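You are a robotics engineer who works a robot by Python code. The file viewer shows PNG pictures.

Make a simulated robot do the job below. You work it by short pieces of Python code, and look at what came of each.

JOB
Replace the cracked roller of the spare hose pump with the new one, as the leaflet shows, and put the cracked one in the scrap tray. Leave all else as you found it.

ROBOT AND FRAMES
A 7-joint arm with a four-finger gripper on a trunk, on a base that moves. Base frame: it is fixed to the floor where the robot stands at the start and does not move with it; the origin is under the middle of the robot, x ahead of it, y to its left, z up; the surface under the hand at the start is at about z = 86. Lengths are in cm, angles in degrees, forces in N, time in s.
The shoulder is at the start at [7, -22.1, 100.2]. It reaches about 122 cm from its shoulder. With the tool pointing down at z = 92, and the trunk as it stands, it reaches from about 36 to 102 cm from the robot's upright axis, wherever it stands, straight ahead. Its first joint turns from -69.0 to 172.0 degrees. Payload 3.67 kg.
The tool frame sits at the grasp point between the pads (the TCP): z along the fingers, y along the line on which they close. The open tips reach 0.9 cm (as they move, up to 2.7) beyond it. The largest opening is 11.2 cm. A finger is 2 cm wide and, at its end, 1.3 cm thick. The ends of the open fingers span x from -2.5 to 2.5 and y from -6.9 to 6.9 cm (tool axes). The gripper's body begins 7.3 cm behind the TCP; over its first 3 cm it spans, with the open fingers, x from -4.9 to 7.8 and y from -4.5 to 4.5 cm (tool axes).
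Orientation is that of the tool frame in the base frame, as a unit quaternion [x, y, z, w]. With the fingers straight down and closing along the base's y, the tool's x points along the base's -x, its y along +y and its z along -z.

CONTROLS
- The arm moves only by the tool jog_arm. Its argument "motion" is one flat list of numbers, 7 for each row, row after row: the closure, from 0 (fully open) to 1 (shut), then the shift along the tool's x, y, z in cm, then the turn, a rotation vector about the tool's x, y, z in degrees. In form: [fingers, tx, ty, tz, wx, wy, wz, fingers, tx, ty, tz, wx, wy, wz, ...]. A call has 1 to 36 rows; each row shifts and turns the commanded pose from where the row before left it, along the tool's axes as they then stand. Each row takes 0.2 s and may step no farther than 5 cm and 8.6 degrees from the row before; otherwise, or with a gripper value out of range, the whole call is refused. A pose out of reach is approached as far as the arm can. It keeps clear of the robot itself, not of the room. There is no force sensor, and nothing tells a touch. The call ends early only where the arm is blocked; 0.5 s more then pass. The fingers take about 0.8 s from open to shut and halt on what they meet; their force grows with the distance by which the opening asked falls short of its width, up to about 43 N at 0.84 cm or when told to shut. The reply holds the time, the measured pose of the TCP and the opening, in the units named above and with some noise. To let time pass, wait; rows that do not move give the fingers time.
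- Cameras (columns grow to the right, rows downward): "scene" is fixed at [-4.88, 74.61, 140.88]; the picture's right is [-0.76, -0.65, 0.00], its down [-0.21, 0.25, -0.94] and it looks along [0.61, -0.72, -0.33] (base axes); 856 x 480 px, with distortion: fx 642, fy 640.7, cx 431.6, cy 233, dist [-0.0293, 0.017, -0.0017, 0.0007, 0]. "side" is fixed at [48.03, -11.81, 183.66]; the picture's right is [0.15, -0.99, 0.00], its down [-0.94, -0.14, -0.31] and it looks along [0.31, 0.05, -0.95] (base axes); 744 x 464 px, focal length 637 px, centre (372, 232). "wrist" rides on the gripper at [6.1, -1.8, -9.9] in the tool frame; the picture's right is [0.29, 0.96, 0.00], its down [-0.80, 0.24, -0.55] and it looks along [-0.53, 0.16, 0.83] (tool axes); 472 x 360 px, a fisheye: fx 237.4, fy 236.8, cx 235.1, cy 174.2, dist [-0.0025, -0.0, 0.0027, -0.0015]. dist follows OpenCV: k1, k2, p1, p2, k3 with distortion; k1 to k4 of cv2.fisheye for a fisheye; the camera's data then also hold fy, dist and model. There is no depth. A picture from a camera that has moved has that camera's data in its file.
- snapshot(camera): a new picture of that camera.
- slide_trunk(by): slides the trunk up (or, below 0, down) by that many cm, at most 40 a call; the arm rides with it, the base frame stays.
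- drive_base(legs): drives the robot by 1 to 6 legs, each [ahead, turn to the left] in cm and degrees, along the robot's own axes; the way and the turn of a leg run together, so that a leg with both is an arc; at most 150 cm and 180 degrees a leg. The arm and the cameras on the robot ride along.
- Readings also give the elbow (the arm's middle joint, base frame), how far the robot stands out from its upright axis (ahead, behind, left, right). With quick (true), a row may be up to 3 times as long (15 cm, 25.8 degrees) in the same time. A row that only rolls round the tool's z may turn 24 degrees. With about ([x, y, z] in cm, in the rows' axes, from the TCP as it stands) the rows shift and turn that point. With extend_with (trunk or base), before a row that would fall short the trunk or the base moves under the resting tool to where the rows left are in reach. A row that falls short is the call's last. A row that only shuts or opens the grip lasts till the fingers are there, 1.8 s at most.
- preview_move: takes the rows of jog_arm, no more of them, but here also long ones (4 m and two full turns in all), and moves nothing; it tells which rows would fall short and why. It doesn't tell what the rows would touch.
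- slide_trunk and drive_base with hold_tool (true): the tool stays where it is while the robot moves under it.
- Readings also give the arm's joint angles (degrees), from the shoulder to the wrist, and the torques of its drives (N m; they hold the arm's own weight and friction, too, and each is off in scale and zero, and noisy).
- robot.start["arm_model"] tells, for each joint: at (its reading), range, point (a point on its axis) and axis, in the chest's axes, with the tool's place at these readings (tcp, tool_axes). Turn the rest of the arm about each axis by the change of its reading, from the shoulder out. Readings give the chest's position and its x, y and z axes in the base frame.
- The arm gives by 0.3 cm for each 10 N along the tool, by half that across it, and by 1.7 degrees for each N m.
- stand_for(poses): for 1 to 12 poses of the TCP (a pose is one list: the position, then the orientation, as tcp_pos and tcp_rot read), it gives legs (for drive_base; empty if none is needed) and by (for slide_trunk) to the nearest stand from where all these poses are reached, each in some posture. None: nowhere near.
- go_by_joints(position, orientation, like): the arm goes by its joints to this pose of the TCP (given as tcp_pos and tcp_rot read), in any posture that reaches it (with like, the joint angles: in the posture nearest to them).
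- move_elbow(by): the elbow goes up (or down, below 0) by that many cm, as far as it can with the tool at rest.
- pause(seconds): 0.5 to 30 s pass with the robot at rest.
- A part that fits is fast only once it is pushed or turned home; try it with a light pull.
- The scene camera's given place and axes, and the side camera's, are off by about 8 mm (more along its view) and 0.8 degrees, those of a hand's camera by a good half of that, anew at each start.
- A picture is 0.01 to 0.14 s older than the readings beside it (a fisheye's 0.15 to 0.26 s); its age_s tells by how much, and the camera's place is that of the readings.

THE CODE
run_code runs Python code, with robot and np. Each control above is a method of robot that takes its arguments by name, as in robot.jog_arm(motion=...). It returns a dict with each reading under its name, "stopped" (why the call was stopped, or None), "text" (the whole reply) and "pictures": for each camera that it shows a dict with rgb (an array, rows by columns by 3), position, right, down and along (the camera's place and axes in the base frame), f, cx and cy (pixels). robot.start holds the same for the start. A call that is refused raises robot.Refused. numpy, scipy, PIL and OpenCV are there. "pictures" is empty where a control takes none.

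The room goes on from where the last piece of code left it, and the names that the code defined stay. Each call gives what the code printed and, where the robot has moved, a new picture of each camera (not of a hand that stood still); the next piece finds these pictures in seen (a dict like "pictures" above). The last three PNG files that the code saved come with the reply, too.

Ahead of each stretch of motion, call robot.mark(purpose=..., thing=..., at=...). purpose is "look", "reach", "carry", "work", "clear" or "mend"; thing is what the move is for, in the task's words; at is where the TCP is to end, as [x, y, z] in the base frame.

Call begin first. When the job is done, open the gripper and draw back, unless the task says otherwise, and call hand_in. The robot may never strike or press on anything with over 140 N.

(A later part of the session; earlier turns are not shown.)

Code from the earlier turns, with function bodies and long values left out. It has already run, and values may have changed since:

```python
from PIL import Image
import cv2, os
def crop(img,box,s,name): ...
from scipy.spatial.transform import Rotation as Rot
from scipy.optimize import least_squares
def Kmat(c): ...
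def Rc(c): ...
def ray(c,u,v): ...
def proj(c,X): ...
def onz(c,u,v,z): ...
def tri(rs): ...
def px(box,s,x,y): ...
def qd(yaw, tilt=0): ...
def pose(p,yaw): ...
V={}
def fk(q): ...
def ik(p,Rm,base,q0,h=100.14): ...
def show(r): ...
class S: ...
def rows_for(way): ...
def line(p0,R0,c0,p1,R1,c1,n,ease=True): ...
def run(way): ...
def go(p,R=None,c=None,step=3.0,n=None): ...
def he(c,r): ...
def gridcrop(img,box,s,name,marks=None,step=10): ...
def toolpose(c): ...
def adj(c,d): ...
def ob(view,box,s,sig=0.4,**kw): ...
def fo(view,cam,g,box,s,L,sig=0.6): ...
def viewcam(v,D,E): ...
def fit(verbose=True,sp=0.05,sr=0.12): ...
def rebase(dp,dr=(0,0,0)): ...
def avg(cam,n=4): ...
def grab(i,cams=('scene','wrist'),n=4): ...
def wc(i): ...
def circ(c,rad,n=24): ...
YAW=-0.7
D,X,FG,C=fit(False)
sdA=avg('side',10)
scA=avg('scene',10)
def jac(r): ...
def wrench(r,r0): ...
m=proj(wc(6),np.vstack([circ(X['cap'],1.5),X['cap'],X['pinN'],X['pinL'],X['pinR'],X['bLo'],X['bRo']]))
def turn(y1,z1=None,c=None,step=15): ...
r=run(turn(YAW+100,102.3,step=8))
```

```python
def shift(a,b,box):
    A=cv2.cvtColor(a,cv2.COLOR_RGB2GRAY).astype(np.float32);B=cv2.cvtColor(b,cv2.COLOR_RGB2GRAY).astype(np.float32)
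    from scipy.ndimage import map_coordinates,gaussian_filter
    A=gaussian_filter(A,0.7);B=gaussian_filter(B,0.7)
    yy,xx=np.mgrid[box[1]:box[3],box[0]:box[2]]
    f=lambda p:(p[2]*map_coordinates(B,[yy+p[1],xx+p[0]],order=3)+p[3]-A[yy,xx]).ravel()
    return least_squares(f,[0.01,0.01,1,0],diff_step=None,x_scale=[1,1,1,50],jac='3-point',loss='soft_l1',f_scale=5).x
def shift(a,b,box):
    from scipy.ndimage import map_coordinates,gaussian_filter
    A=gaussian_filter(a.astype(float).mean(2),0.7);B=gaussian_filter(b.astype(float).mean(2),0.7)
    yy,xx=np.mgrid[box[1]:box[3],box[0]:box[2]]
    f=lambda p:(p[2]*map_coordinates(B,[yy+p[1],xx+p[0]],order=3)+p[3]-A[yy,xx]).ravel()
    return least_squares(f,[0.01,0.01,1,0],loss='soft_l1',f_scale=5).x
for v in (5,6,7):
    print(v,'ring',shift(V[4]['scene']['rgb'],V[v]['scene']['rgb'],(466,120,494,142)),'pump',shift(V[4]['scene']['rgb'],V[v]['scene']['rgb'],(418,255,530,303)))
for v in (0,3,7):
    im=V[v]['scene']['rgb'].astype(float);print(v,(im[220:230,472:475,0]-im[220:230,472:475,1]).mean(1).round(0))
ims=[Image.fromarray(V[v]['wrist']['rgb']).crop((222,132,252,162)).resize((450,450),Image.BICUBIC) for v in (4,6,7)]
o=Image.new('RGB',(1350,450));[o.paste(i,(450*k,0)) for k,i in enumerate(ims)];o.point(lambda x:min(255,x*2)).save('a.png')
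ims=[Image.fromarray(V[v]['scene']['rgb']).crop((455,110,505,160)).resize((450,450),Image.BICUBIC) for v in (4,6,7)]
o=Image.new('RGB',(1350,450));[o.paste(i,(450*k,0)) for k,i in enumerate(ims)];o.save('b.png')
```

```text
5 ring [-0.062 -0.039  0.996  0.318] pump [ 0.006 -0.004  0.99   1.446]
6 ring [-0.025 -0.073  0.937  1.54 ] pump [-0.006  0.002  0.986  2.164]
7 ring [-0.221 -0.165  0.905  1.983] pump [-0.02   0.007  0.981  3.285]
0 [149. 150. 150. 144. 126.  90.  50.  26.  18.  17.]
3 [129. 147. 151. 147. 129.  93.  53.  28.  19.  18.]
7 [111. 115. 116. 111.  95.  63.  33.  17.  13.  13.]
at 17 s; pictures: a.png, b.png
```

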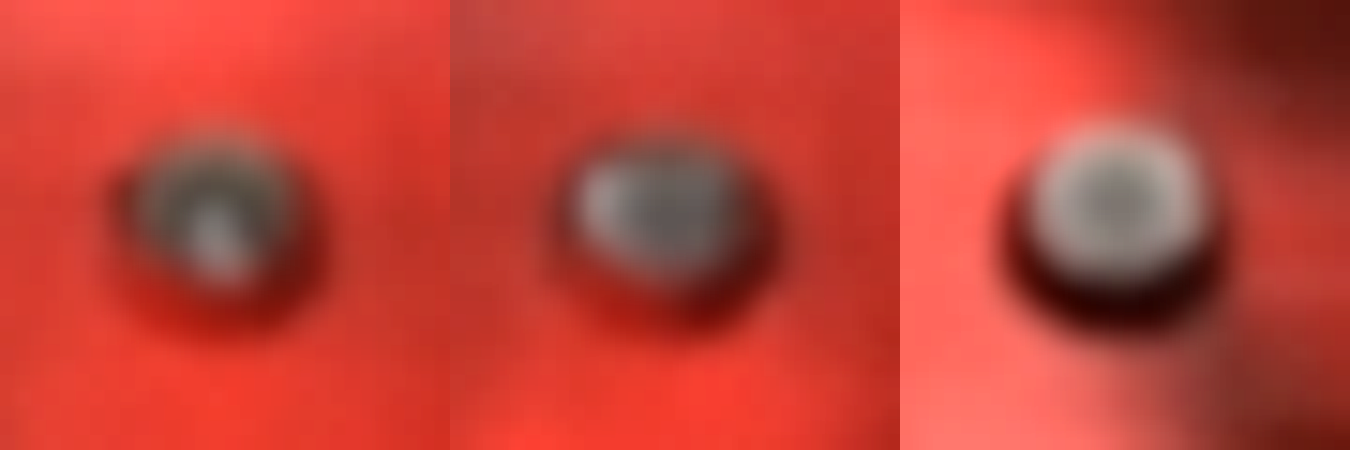

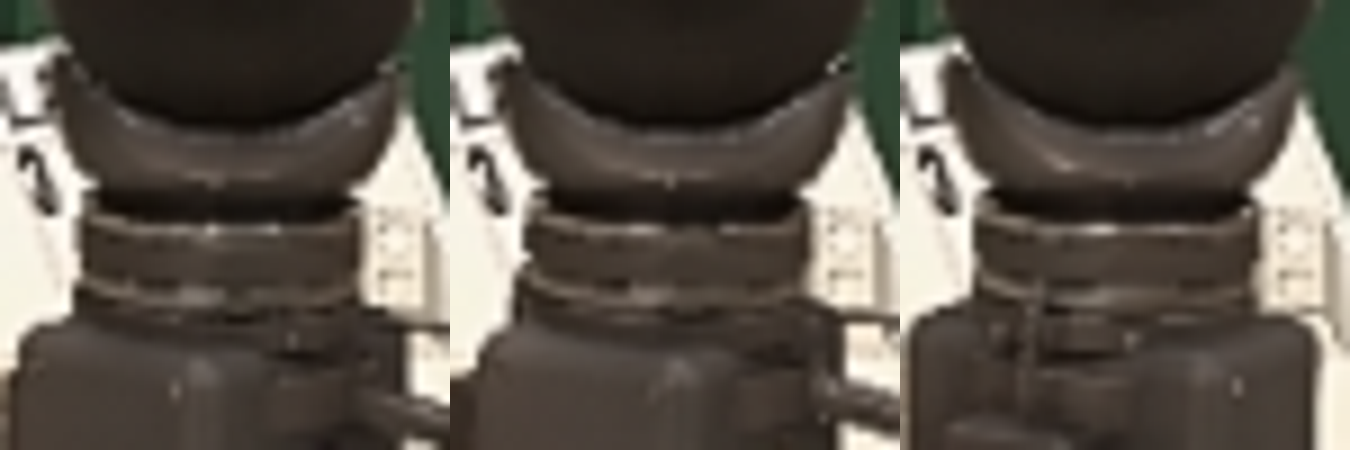

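```python
robot.mark(purpose='work',thing='red cap',at=[68.47,-27.9,102.8])
r=go([68.47,-27.9,102.8],n=3)
print(wrench(r,V[3]['r']))
grab(8)
print('ring',shift(V[7]['scene']['rgb'],V[8]['scene']['rgb'],(466,120,494,142)),'pump',shift(V[4]['scene']['rgb'],V[8]['scene']['rgb'],(418,255,530,303)))
gridcrop(V[8]['scene']['rgb'],(440,170,520,260),12,'b.png')
```

```text
{'stopped': None, 'time': 18.1, 'tcp_pos': [68.42, -27.74, 102.02], 'tcp_rot': [0.76, -0.65, -0.001, 0.0], 'finger_gap': 2.78}
 q [159.7, 6.3, -90.2, 120.4, 24.8, -56.1, -148.1] tau [14.07, -40.55, -9.34, -15.02, 0.12, 1.15, 0.02] chest [0.12, -0.06, 100.32]
 cmd [ 68.47 -27.9  102.8 ] err [-0.05  0.16 -0.78] rot err [ 0.074  0.087 -0.378]
[-3.669 10.869 17.947 -3.324 -1.561 -0.124]
 campose [ 68.555 -27.806 102.039] err [ 0.085  0.094 -0.761] [ 0.226  0.139 -0.338]
ring [ 0.161 -0.072  0.98   1.121] pump [-0.016  0.002  0.983  3.221]
at 18 s; pictures: scene, wrist, side, b.png
```

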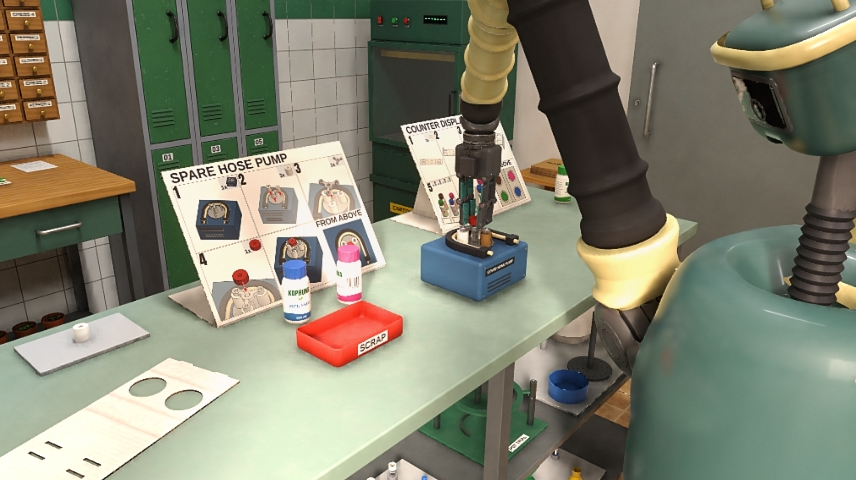

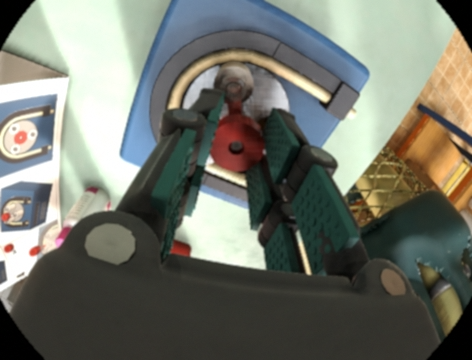

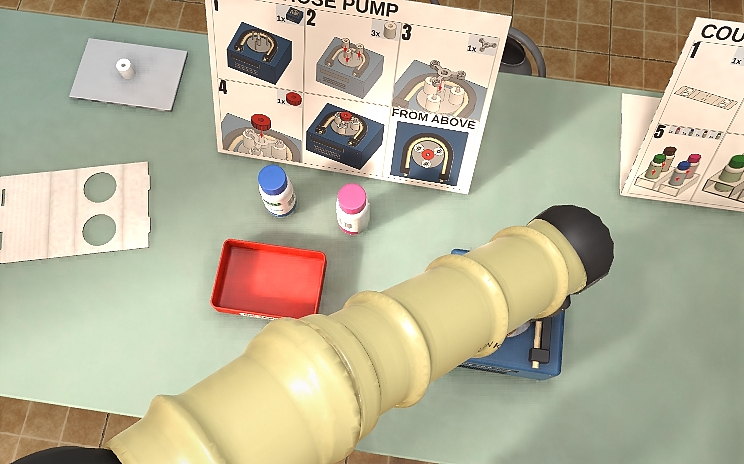

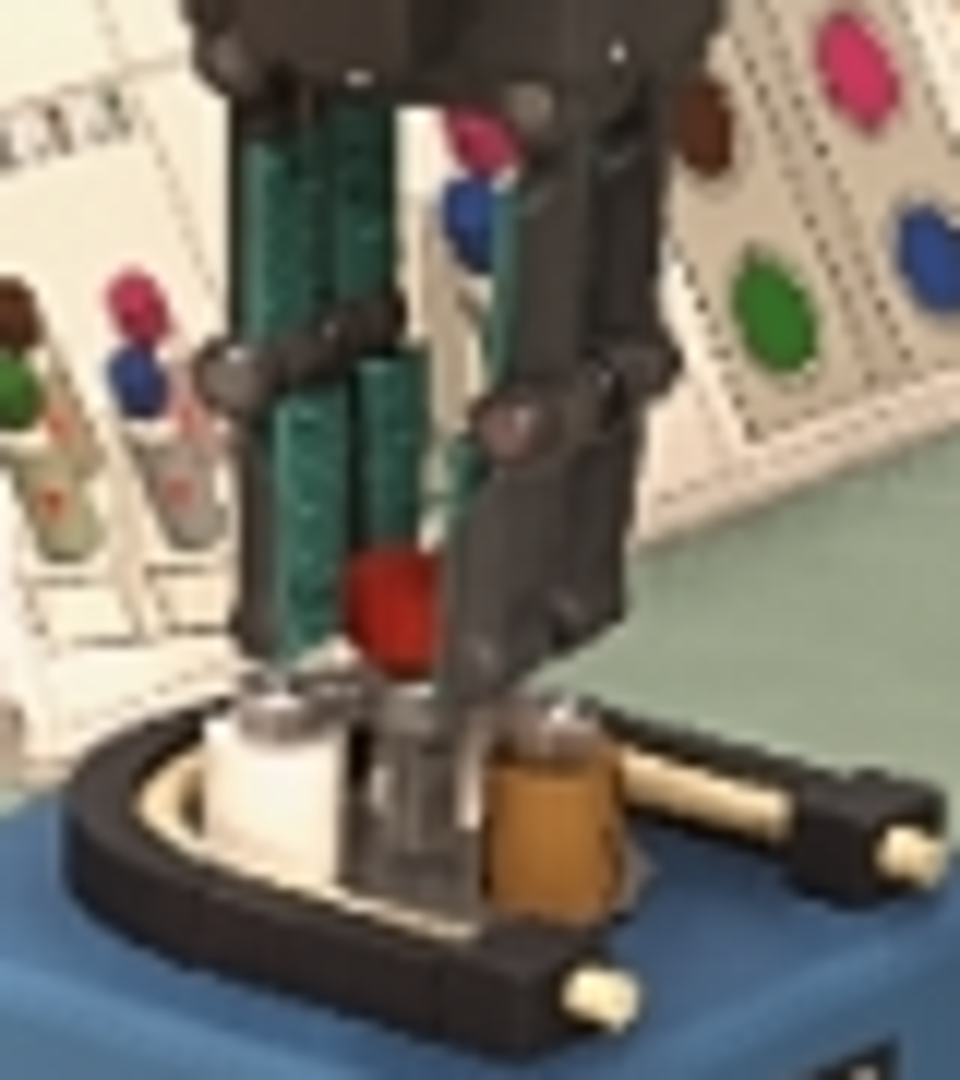

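```python
robot.mark(purpose='work',thing='red cap',at=[68.47,-27.9,103.05])
w=turn(YAW+120,103.05,step=5);r=run(w+[w[-1]])
print(wrench(r,V[3]['r']))
grab(9)
print('ring',shift(V[8]['scene']['rgb'],V[9]['scene']['rgb'],(466,120,494,142)),'pump',shift(V[4]['scene']['rgb'],V[9]['scene']['rgb'],(418,255,530,303)))
gridcrop(V[9]['scene']['rgb'],(440,170,520,260),12,'b.png')
gridcrop(V[9]['wrist']['rgb'],(170,70,310,210),8,'a.png')
```

```text
{'stopped': None, 'time': 19.3, 'tcp_pos': [68.48, -27.82, 102.03], 'tcp_rot': [0.862, -0.506, -0.002, 0.0], 'finger_gap': 2.78}
 q [164.7, 6.3, -87.6, 120.3, 18.6, -54.3, -162.3] tau [11.2, -46.25, -7.44, -15.58, -0.2, 0.98, 0.02] chest [0.17, 0.01, 100.21]
 cmd [ 68.47 -27.9  103.05] err [ 0.01  0.08 -1.02] rot err [ 0.116  0.198 -0.126]
[-7.794 19.862 24.064 -5.685 -1.975 -0.195]
 campose [ 68.456 -27.984 102.107] err [-0.014 -0.084 -0.943] [ 0.15   0.187 -0.173]
ring [-0.093 -0.098  0.975  0.863] pump [-0.034 -0.174  0.976  5.039]
at 19 s; pictures: scene, wrist, side, b.png, a.png
```

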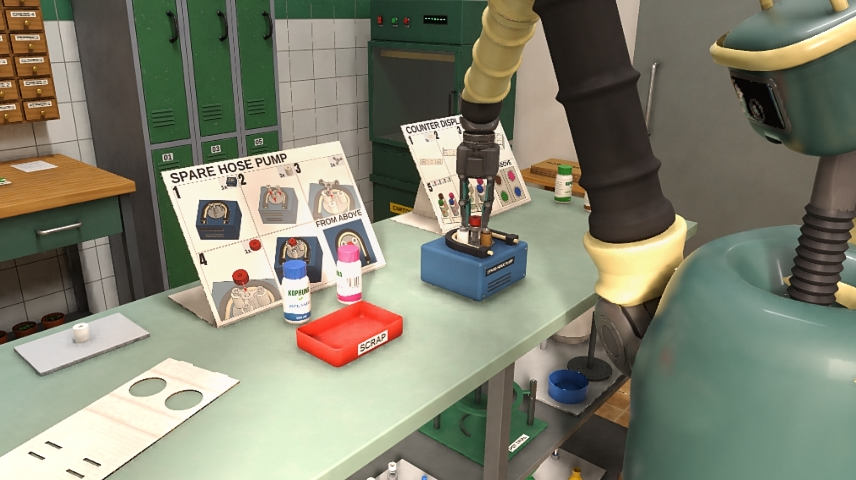

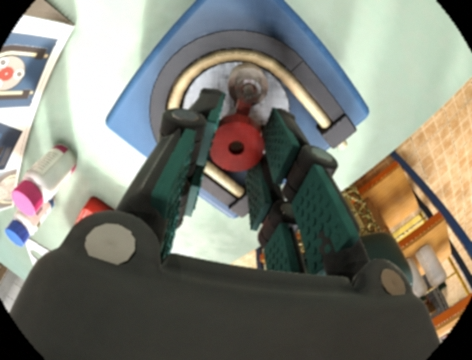

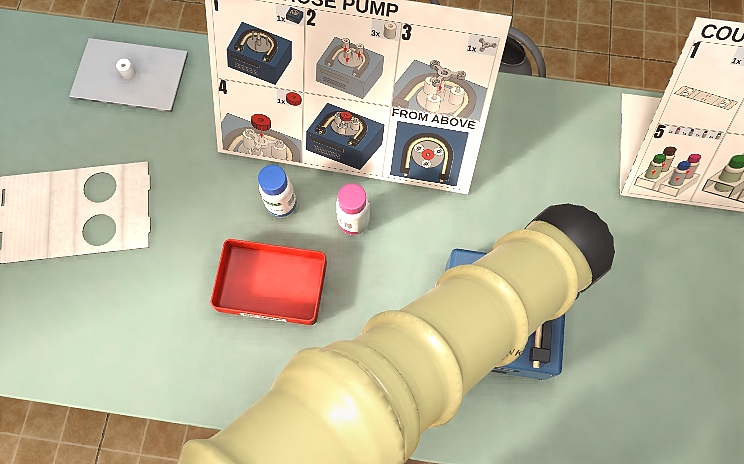

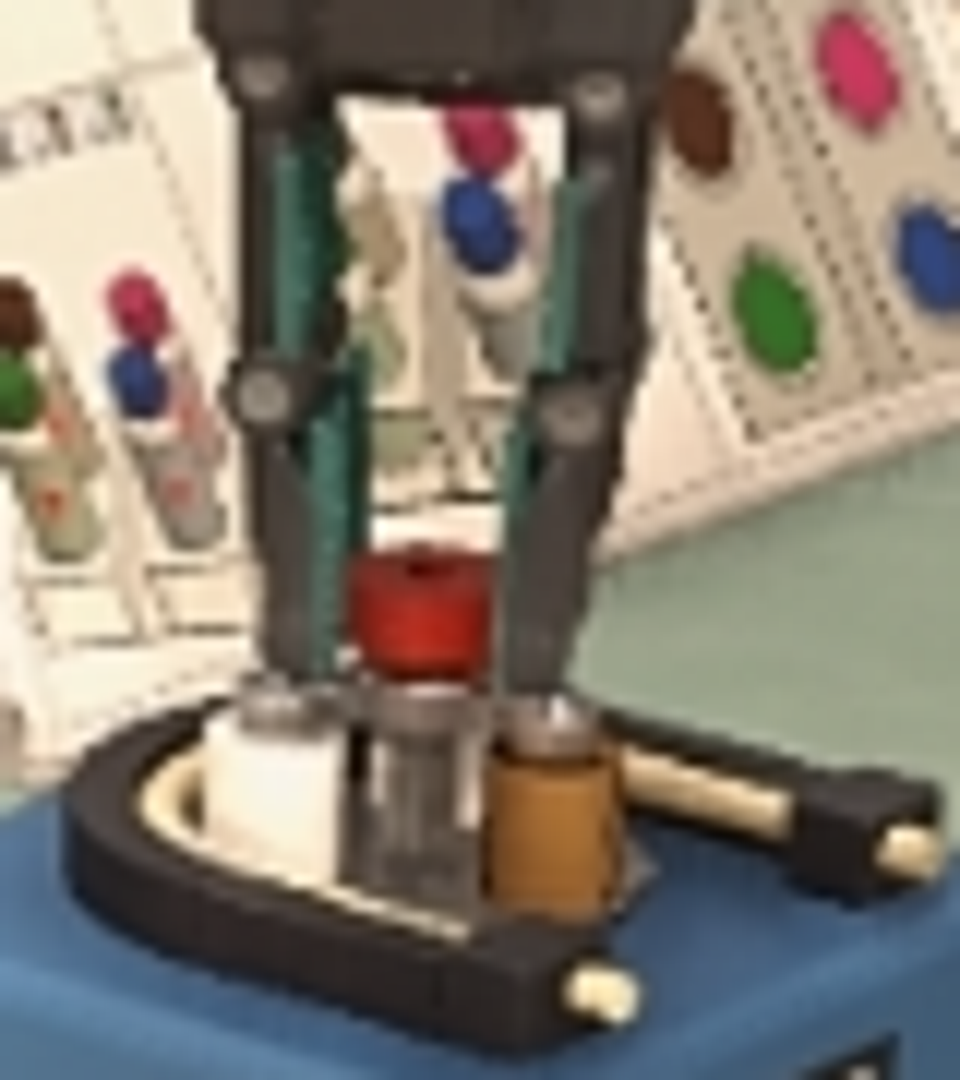

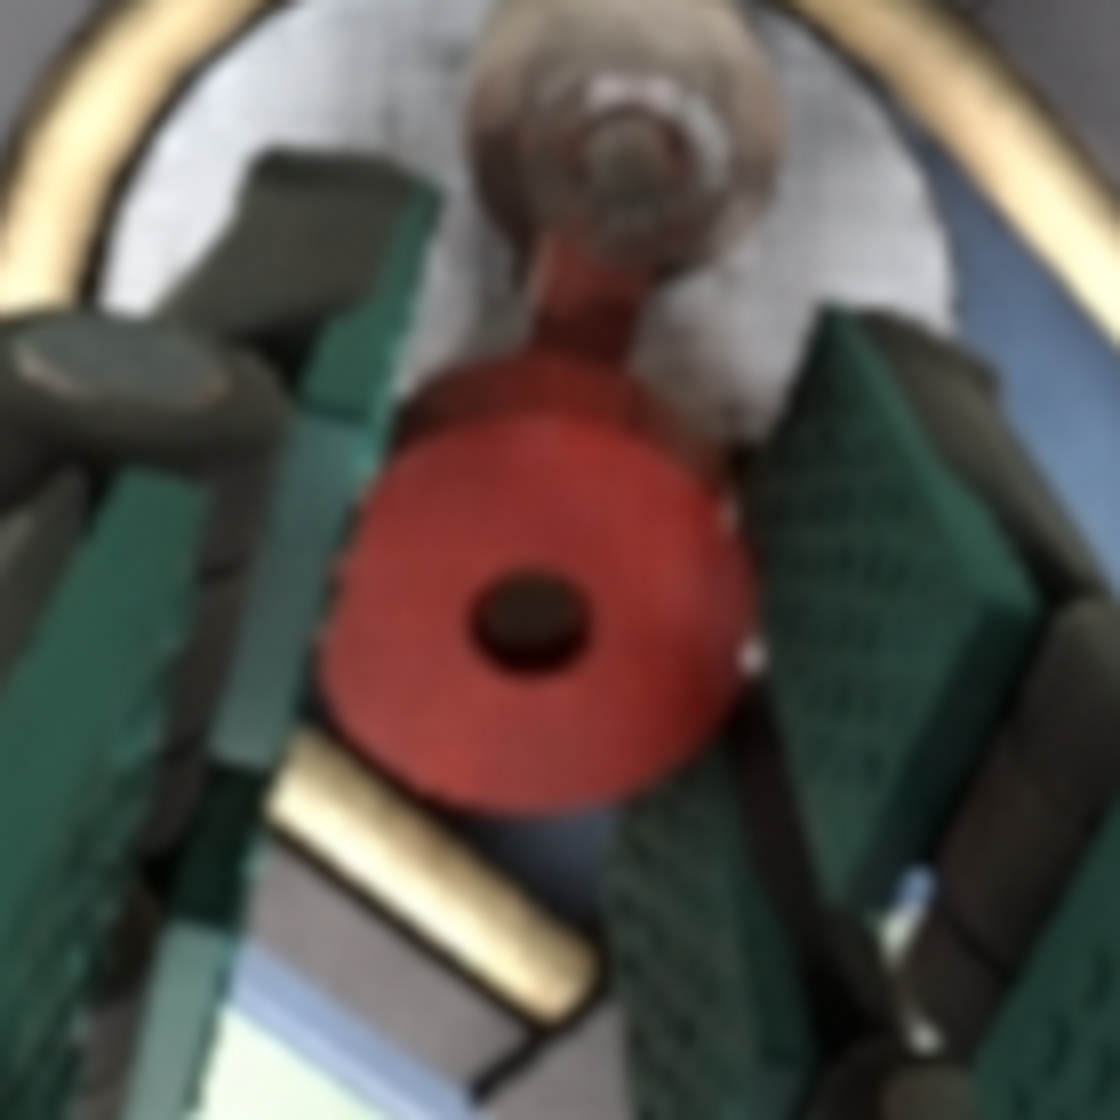

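```python
CX,CY=68.46,-27.88
def seq(*parts):
    # parts: ('to',pos,yaw,c,n) | ('turn',yaw,z,c,step) | ('grip',c) | ('rest',n)
    p=S.p.copy();y=S.yaw;c=S.c;w=[]
    for a in parts:
        if a[0]=='to':
            p1=np.array(a[1],float);y1=y if a[2] is None else a[2];c1=c if a[3] is None else a[3];n=a[4]
            for i in range(1,n+1):
                t=i/n;s=0.5*t+0.5*t*t*(3-2*t);w.append((p+(p1-p)*s,qd(y+(y1-y)*s),c+(c1-c)*t))
            p,y,c=p1,y1,c1
        elif a[0]=='turn':
            n=int(np.ceil(abs(a[1]-y)/a[3]));p1=np.array([p[0],p[1],a[2]])
            for i in range(1,n+1):w.append((p+(p1-p)*i/n,qd(y+(a[1]-y)*i/n),c))
            p,y=p1,a[1]
        elif a[0]=='grip': c=a[1];w.append((p.copy(),qd(y),c))
        elif a[0]=='rest': w+=[(p.copy(),qd(y),c)]*a[1]
    return w,y
def do(*parts):
    w,y=seq(*parts);r=run(w);S.yaw=y;return r
robot.mark(purpose='work',thing='red nut (wind the open hand back for the next stroke)',at=[CX,CY,102.15])
w,y=seq(('to',[CX,CY,102.15],None,None,3),('grip',0.64),('turn',-205,102.15,22),('rest',1))
print(robot.preview_move(motion=rows_for(w))['text'])
r=do(('to',[CX,CY,102.15],None,None,3),('grip',0.64),('turn',-205,102.15,22),('rest',1))
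print([l for l in r['text'].split('\n') if 'allow' in l])
grab(10)
print('pump',shift(V[4]['scene']['rgb'],V[10]['scene']['rgb'],(418,255,530,303)))
m=proj(wc(10),np.vstack([circ(X['cap'],1.5),X['cap'],X['pinN'],X['pinL'],X['pinR']]))
gridcrop(V[10]['scene']['rgb'],(440,170,520,260),12,'b.png')
gridcrop(V[10]['wrist']['rgb'],(170,70,310,210),8,'a.png',m)
```

```text
every row is in reach
{'stopped': None, 'time': 23.9, 'tcp_pos': [68.46, -27.77, 102.01], 'tcp_rot': [0.976, -0.218, 0.003, 0.003], 'finger_gap': 4.03}
 q [96.3, 24.1, -119.1, 120.5, 71.0, -109.0, 111.5] tau [27.29, -5.15, -17.01, -1.83, -0.09, 0.19, -0.08] chest [0.06, 0.06, 100.16]
 cmd [ 68.46 -27.88 102.15] err [ 0.    0.11 -0.14] rot err [-0.41  -0.261 -0.182]
["joints allow a turn about the tool's z of: [60.0, -340.0]"]
 campose [ 68.521 -27.836 102.075] err [ 0.061  0.044 -0.075] [-0.461 -0.253 -0.264]
pump [-0.856  0.686  0.564 70.318]
at 24 s; pictures: scene, wrist, side, b.png, a.png
```

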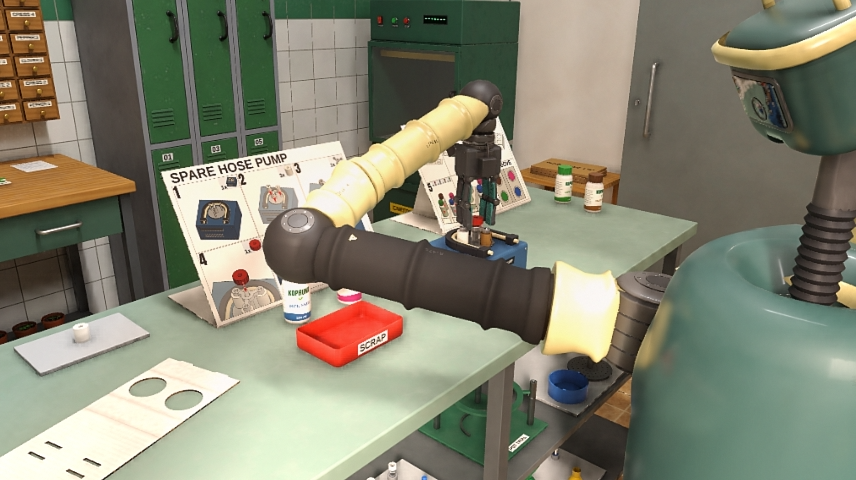

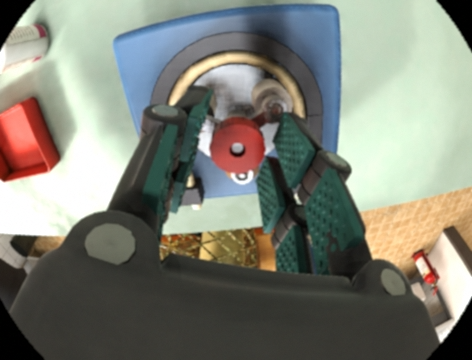

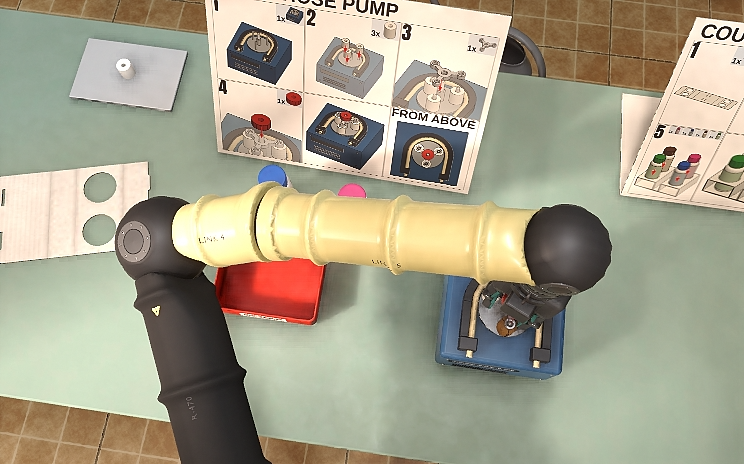

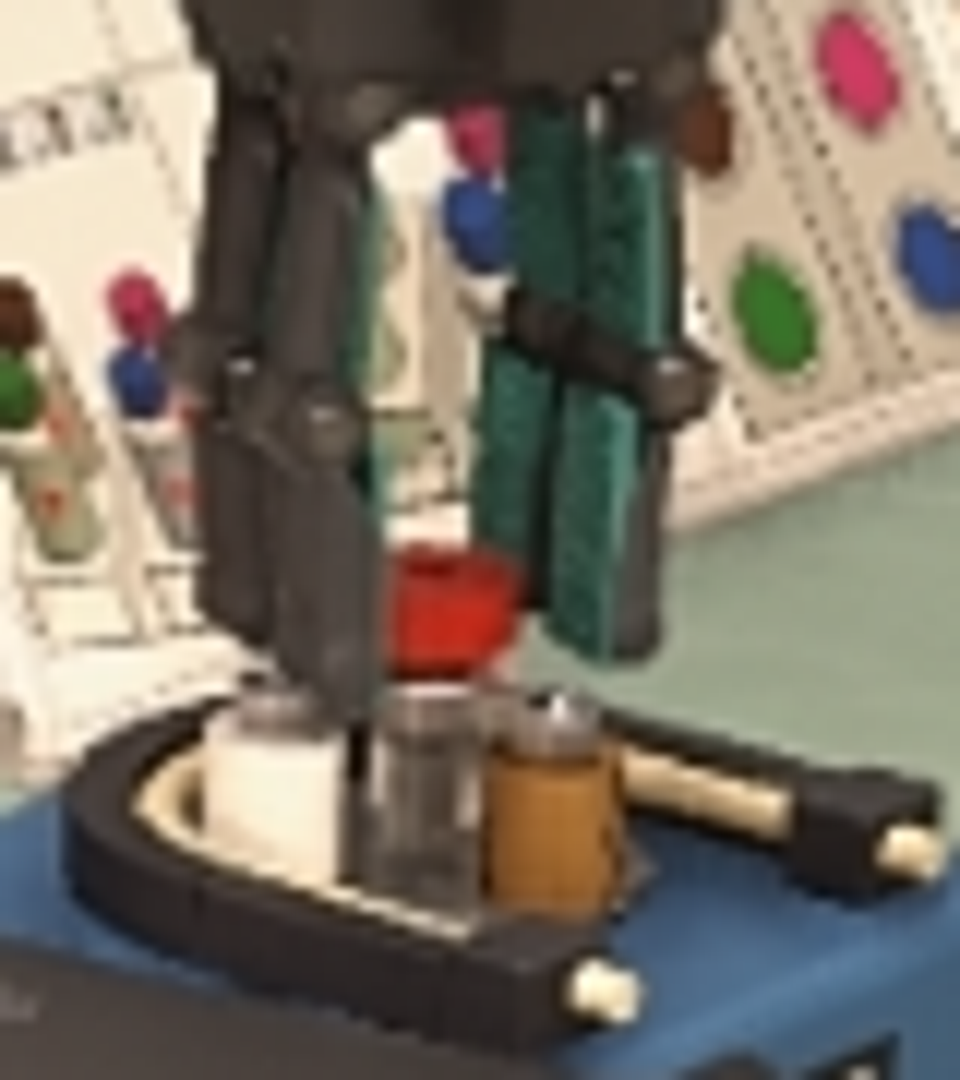

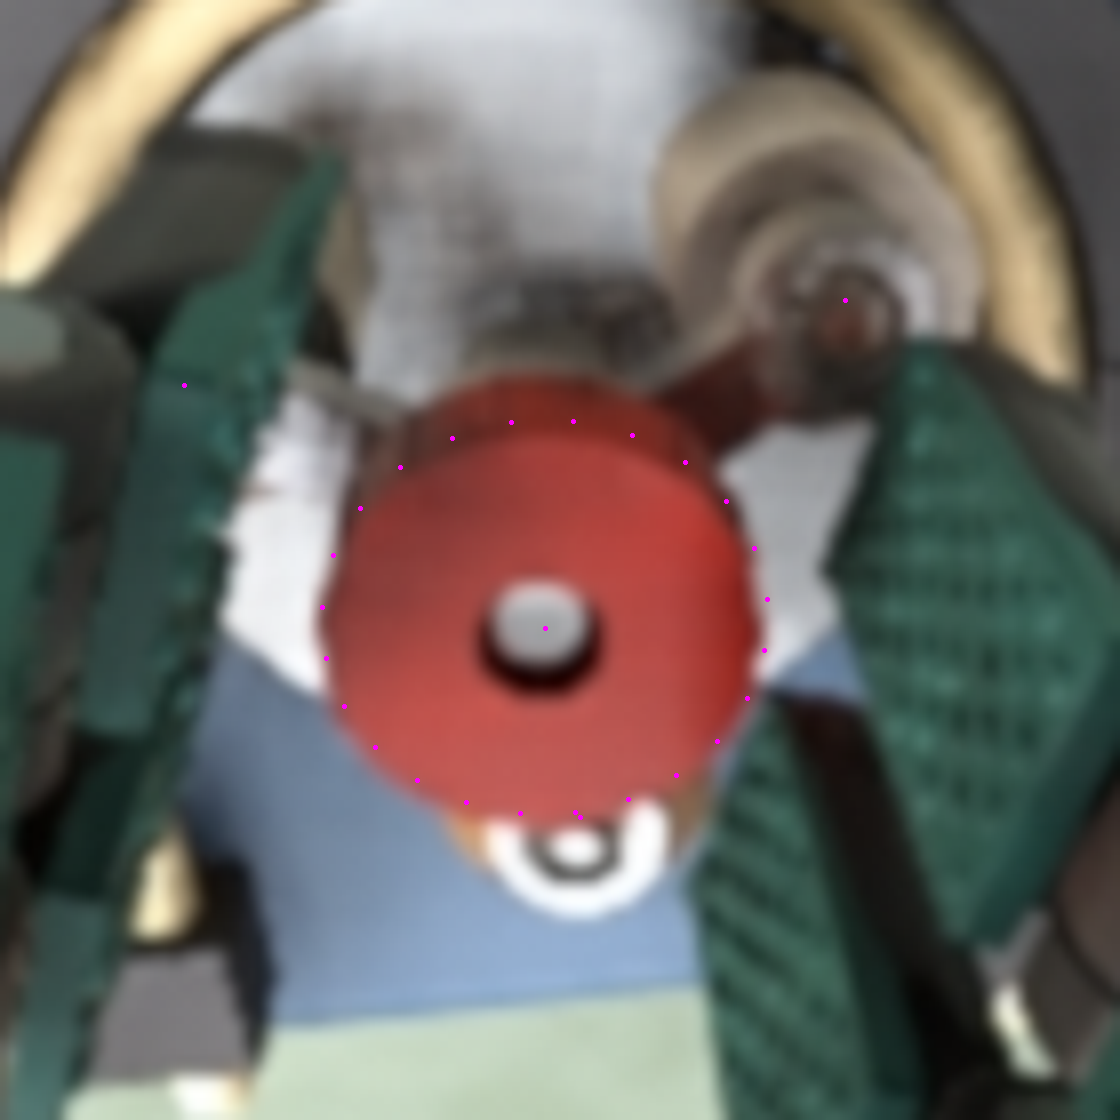

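```python
print(S.r['elbow'])
def show(r):
    print({k:r[k] for k in ('stopped','time','tcp_pos','finger_gap','elbow') if k in r})
    print(' q',r['joint angles'],'tau',r['joint torques'])
robot.mark(purpose='work',thing='red nut (unscrew)',at=[CX,CY,102.45])
r=do(('grip',0.84),('turn',110,102.45,18),('rest',1))
print(wrench(r,V[3]['r']))
grab(11)
print('ring',shift(V[7]['scene']['rgb'],V[11]['scene']['rgb'],(466,120,494,142)),'pump',shift(V[4]['scene']['rgb'],V[11]['scene']['rgb'],(418,255,530,303)))
gridcrop(V[11]['scene']['rgb'],(440,170,520,260),12,'b.png')
gridcrop(V[11]['wrist']['rgb'],(170,70,310,210),8,'a.png')
```

```text
[68.15, 17.29, 107.38]
{'stopped': None, 'time': 28.3, 'tcp_pos': [68.54, -27.84, 102.02], 'finger_gap': 2.76, 'elbow': [39.28, 1.39, 148.91]}
 q [161.6, 6.1, -89.1, 120.5, 22.2, -54.8, -156.3] tau [13.42, -37.55, -4.98, -11.12, 0.47, -0.33, 0.02]
 cmd [ 68.46 -27.88 102.45] err [ 0.08  0.04 -0.43] rot err [-0.319 -0.056 -0.303]
[-3.096 16.511 11.161 -3.096 -0.776 -0.114]
 campose [ 68.604 -27.801 102.211] err [ 0.144  0.079 -0.239] [-0.359 -0.102 -0.238]
ring [ 0.006 -0.096  0.966  0.974] pump [-0.054 -0.179  0.981  3.341]
at 28 s; pictures: scene, wrist, side, b.png, a.png
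```

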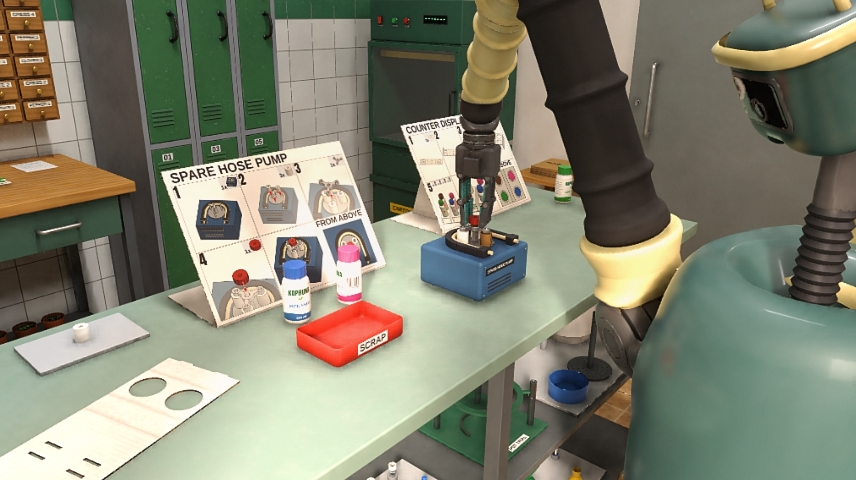

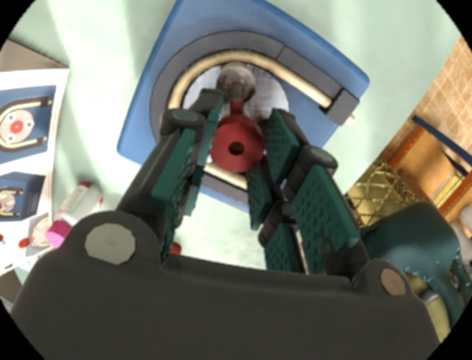

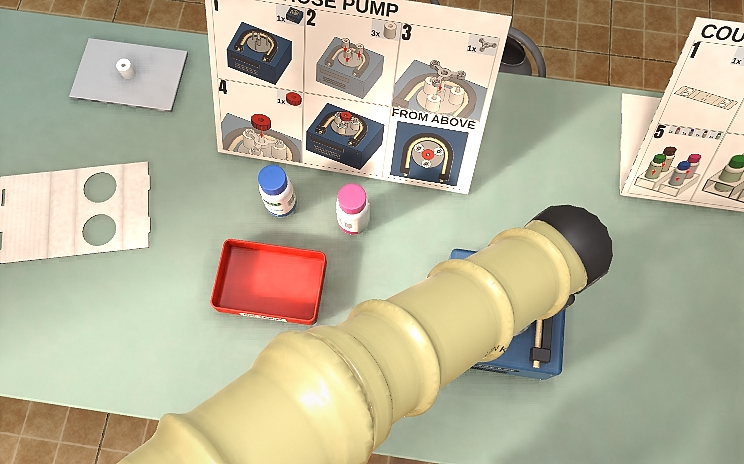

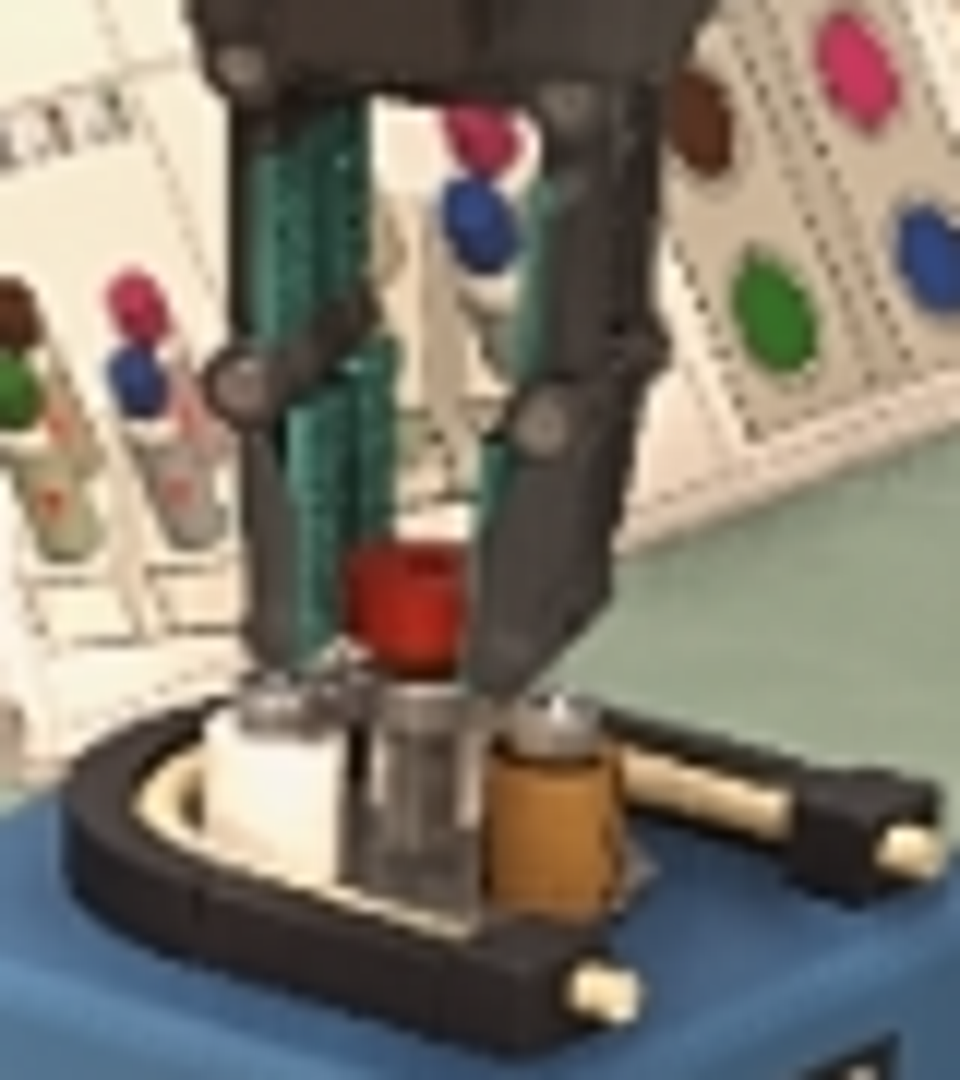

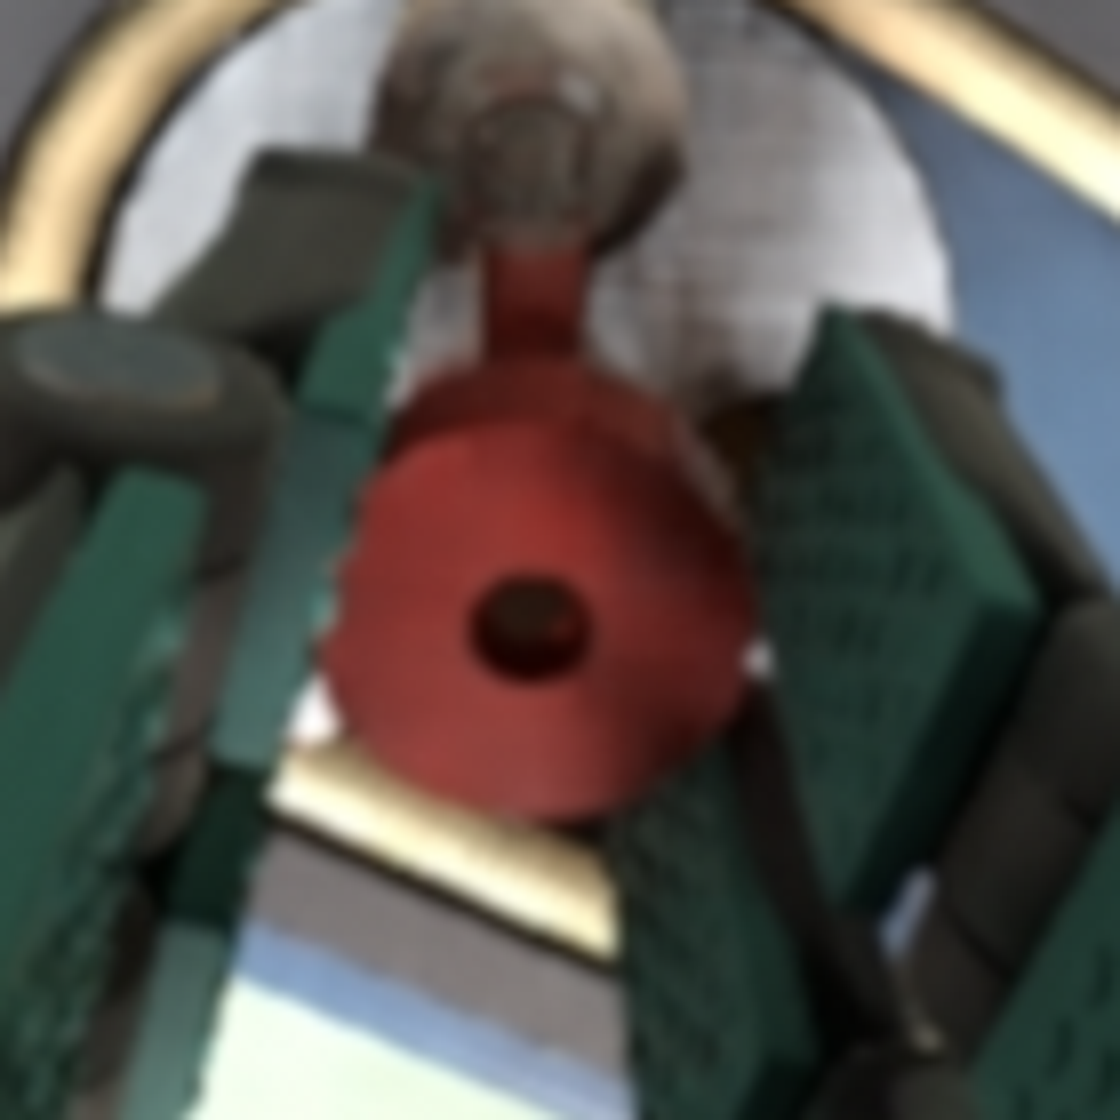

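```python
def edges(im,cols=(474,476)):
    im=im.astype(float);g=im[208:232,cols[0]:cols[1],1].mean(1);rd=(im[208:232,cols[0]:cols[1],0]-im[208:232,cols[0]:cols[1],1]).mean(1)
    return g,rd
for v in (0,1,2,3,7,8,9,10,11):
    g,rd=edges(V[v]['scene']['rgb'],(473,477));print(v,'G',g[4:13].round(0),' R-G',rd[13:22].round(0))
for v in (3,7,8,9,10,11):
    print(v,'roller/hose',shift(V[0]['scene']['rgb'],V[v]['scene']['rgb'],(443,236,522,252))[:2])
ims=[Image.fromarray(V[v]['scene']['rgb']).crop((462,208,492,238)).resize((420,420),Image.BICUBIC) for v in (0,7,9,10,11,8)]
o=Image.new('RGB',(1260,840));[o.paste(i,(420*(k%3),420*(k//3))) for k,i in enumerate(ims)];o.save('b.png')
ims=[Image.fromarray(V[v]['wrist']['rgb']).crop((222,132,252,162)).resize((420,420),Image.BICUBIC) for v in (4,7,8,9,10,11)]
o=Image.new('RGB',(1260,840));[o.paste(i,(420*(k%3),420*(k//3))) for k,i in enumerate(ims)];o.point(lambda x:int(255*(x/255)**0.5)).save('a.png')
```

```text
0 G [162. 226. 220. 193.  88.  53.  50.  75.  55.]  R-G [154. 155. 152. 135.  99.  56.  29.  20.  18.]
1 G [170. 234. 230. 203.  93.  56.  54.  80.  59.]  R-G [160. 161. 158. 142. 104.  60.  31.  21.  18.]
2 G [171. 236. 233. 206.  94.  58.  55.  80.  62.]  R-G [162. 164. 161. 144. 106.  60.  30.  20.  18.]
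3 G [64. 65. 70. 73. 71. 61. 50. 54. 56.]  R-G [149. 156. 154. 138. 102.  59.  31.  20.  18.]
7 G [ 97. 100.  93.  66.  45.  39.  40.  44.  49.]  R-G [92. 92. 88. 75. 50. 24. 11. 10. 12.]
8 G [ 90. 113. 121.  94.  46.  35.  37.  42.  46.]  R-G [98. 99. 94. 78. 51. 24. 10. 10. 12.]
9 G [168. 233. 235. 119.  51.  23.  42.  46.  46.]  R-G [129. 133. 132. 115.  80.  47.  28.  22.  21.]
10 G [164. 226. 228. 119.  58.  30.  52.  52.  46.]  R-G [130. 133. 130. 112.  78.  44.  26.  22.  22.]
11 G [168. 223. 198.  76.  32.  28.  46.  42.  40.]  R-G [126. 124. 113.  86.  54.  30.  20.  17.  16.]
3 roller/hose [-0.045 -0.077]
7 roller/hose [-0.067 -0.083]
8 roller/hose [-0.071 -0.081]
9 roller/hose [-0.11  -0.262]
10 roller/hose [-0.118 -0.411]
11 roller/hose [-0.089 -0.323]
at 28 s; pictures: b.png, a.png
```

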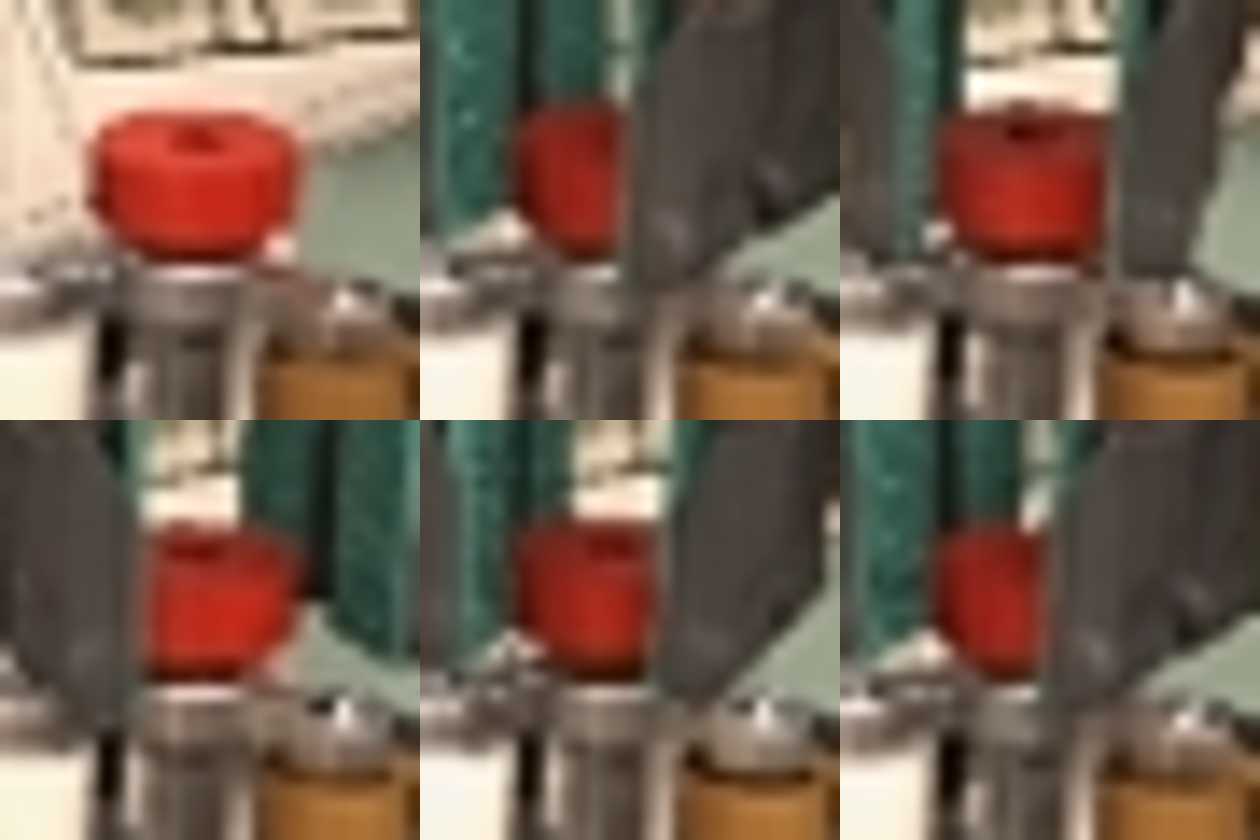

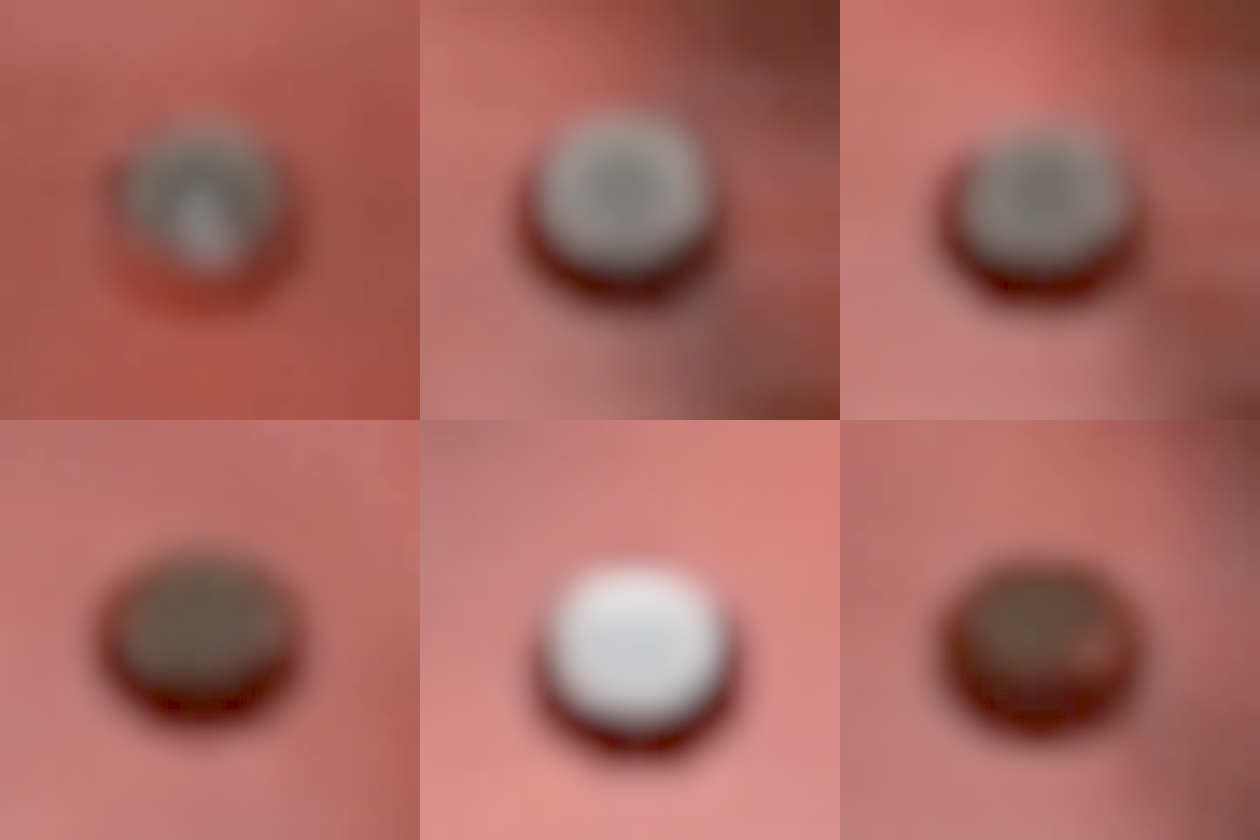

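```python
CX,CY=68.51,-27.93
S.tot=435.0;PITCH=0.125
def zn(): return 102.12+S.tot/360*PITCH
def topedge(im):
    g=im[206:232,473:477,1].astype(float).mean(1);return g.round(0)
def unscrew(y0=-200,y1=115,pull=0.25):
    z=zn()
    robot.mark(purpose='work',thing='red nut (unscrew)',at=[CX,CY,z+0.3])
    z1=z+(y1-y0)/360*PITCH
    r=do(('to',[CX,CY,z],None,None,1),('grip',0.65),('turn',y0,z,23),('grip',0.84),('turn',y1,z1+pull,20),('rest',1))
    S.tot+=y1-y0
    print(' total',S.tot,'expected z',zn()-0.1,'F',wrench(r,V[3]['r'])[:3]);return r
r=unscrew()
grab(12)
print('pump',shift(V[4]['scene']['rgb'],V[12]['scene']['rgb'],(418,255,530,303)),topedge(V[12]['scene']['rgb']))
gridcrop(V[12]['scene']['rgb'],(440,170,520,260),12,'b.png')
gridcrop(V[12]['wrist']['rgb'],(170,70,310,210),8,'a.png')
```

```text
{'stopped': None, 'time': 36.1, 'tcp_pos': [68.58, -27.93, 102.27], 'finger_gap': 2.77, 'elbow': [38.82, 1.42, 149.19]}
 q [162.2, 6.1, -88.7, 120.3, 21.4, -54.6, -160.6] tau [11.02, -36.8, -3.73, -11.59, 0.67, 0.15, 0.06]
 cmd [ 68.51 -27.93 102.63] err [ 0.07  0.   -0.36] rot err [-0.475 -0.105 -0.25 ]
 total 750.0 expected z 102.28041666666668 F [ 0.742 18.384  8.547]
 campose [ 68.654 -27.974 102.385] err [ 0.144 -0.044 -0.245] [-0.402 -0.295 -0.131]
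pump [-0.044 -0.176  0.981  3.654] [126. 152. 152. 188. 204. 151. 163. 229. 113.  34.  36.  33.  36.  50.  44.  42.  42.  50.  40.  44.  64. 174. 117. 119. 112.  74.]
at 36 s; pictures: scene, wrist, side, b.png, a.png
```

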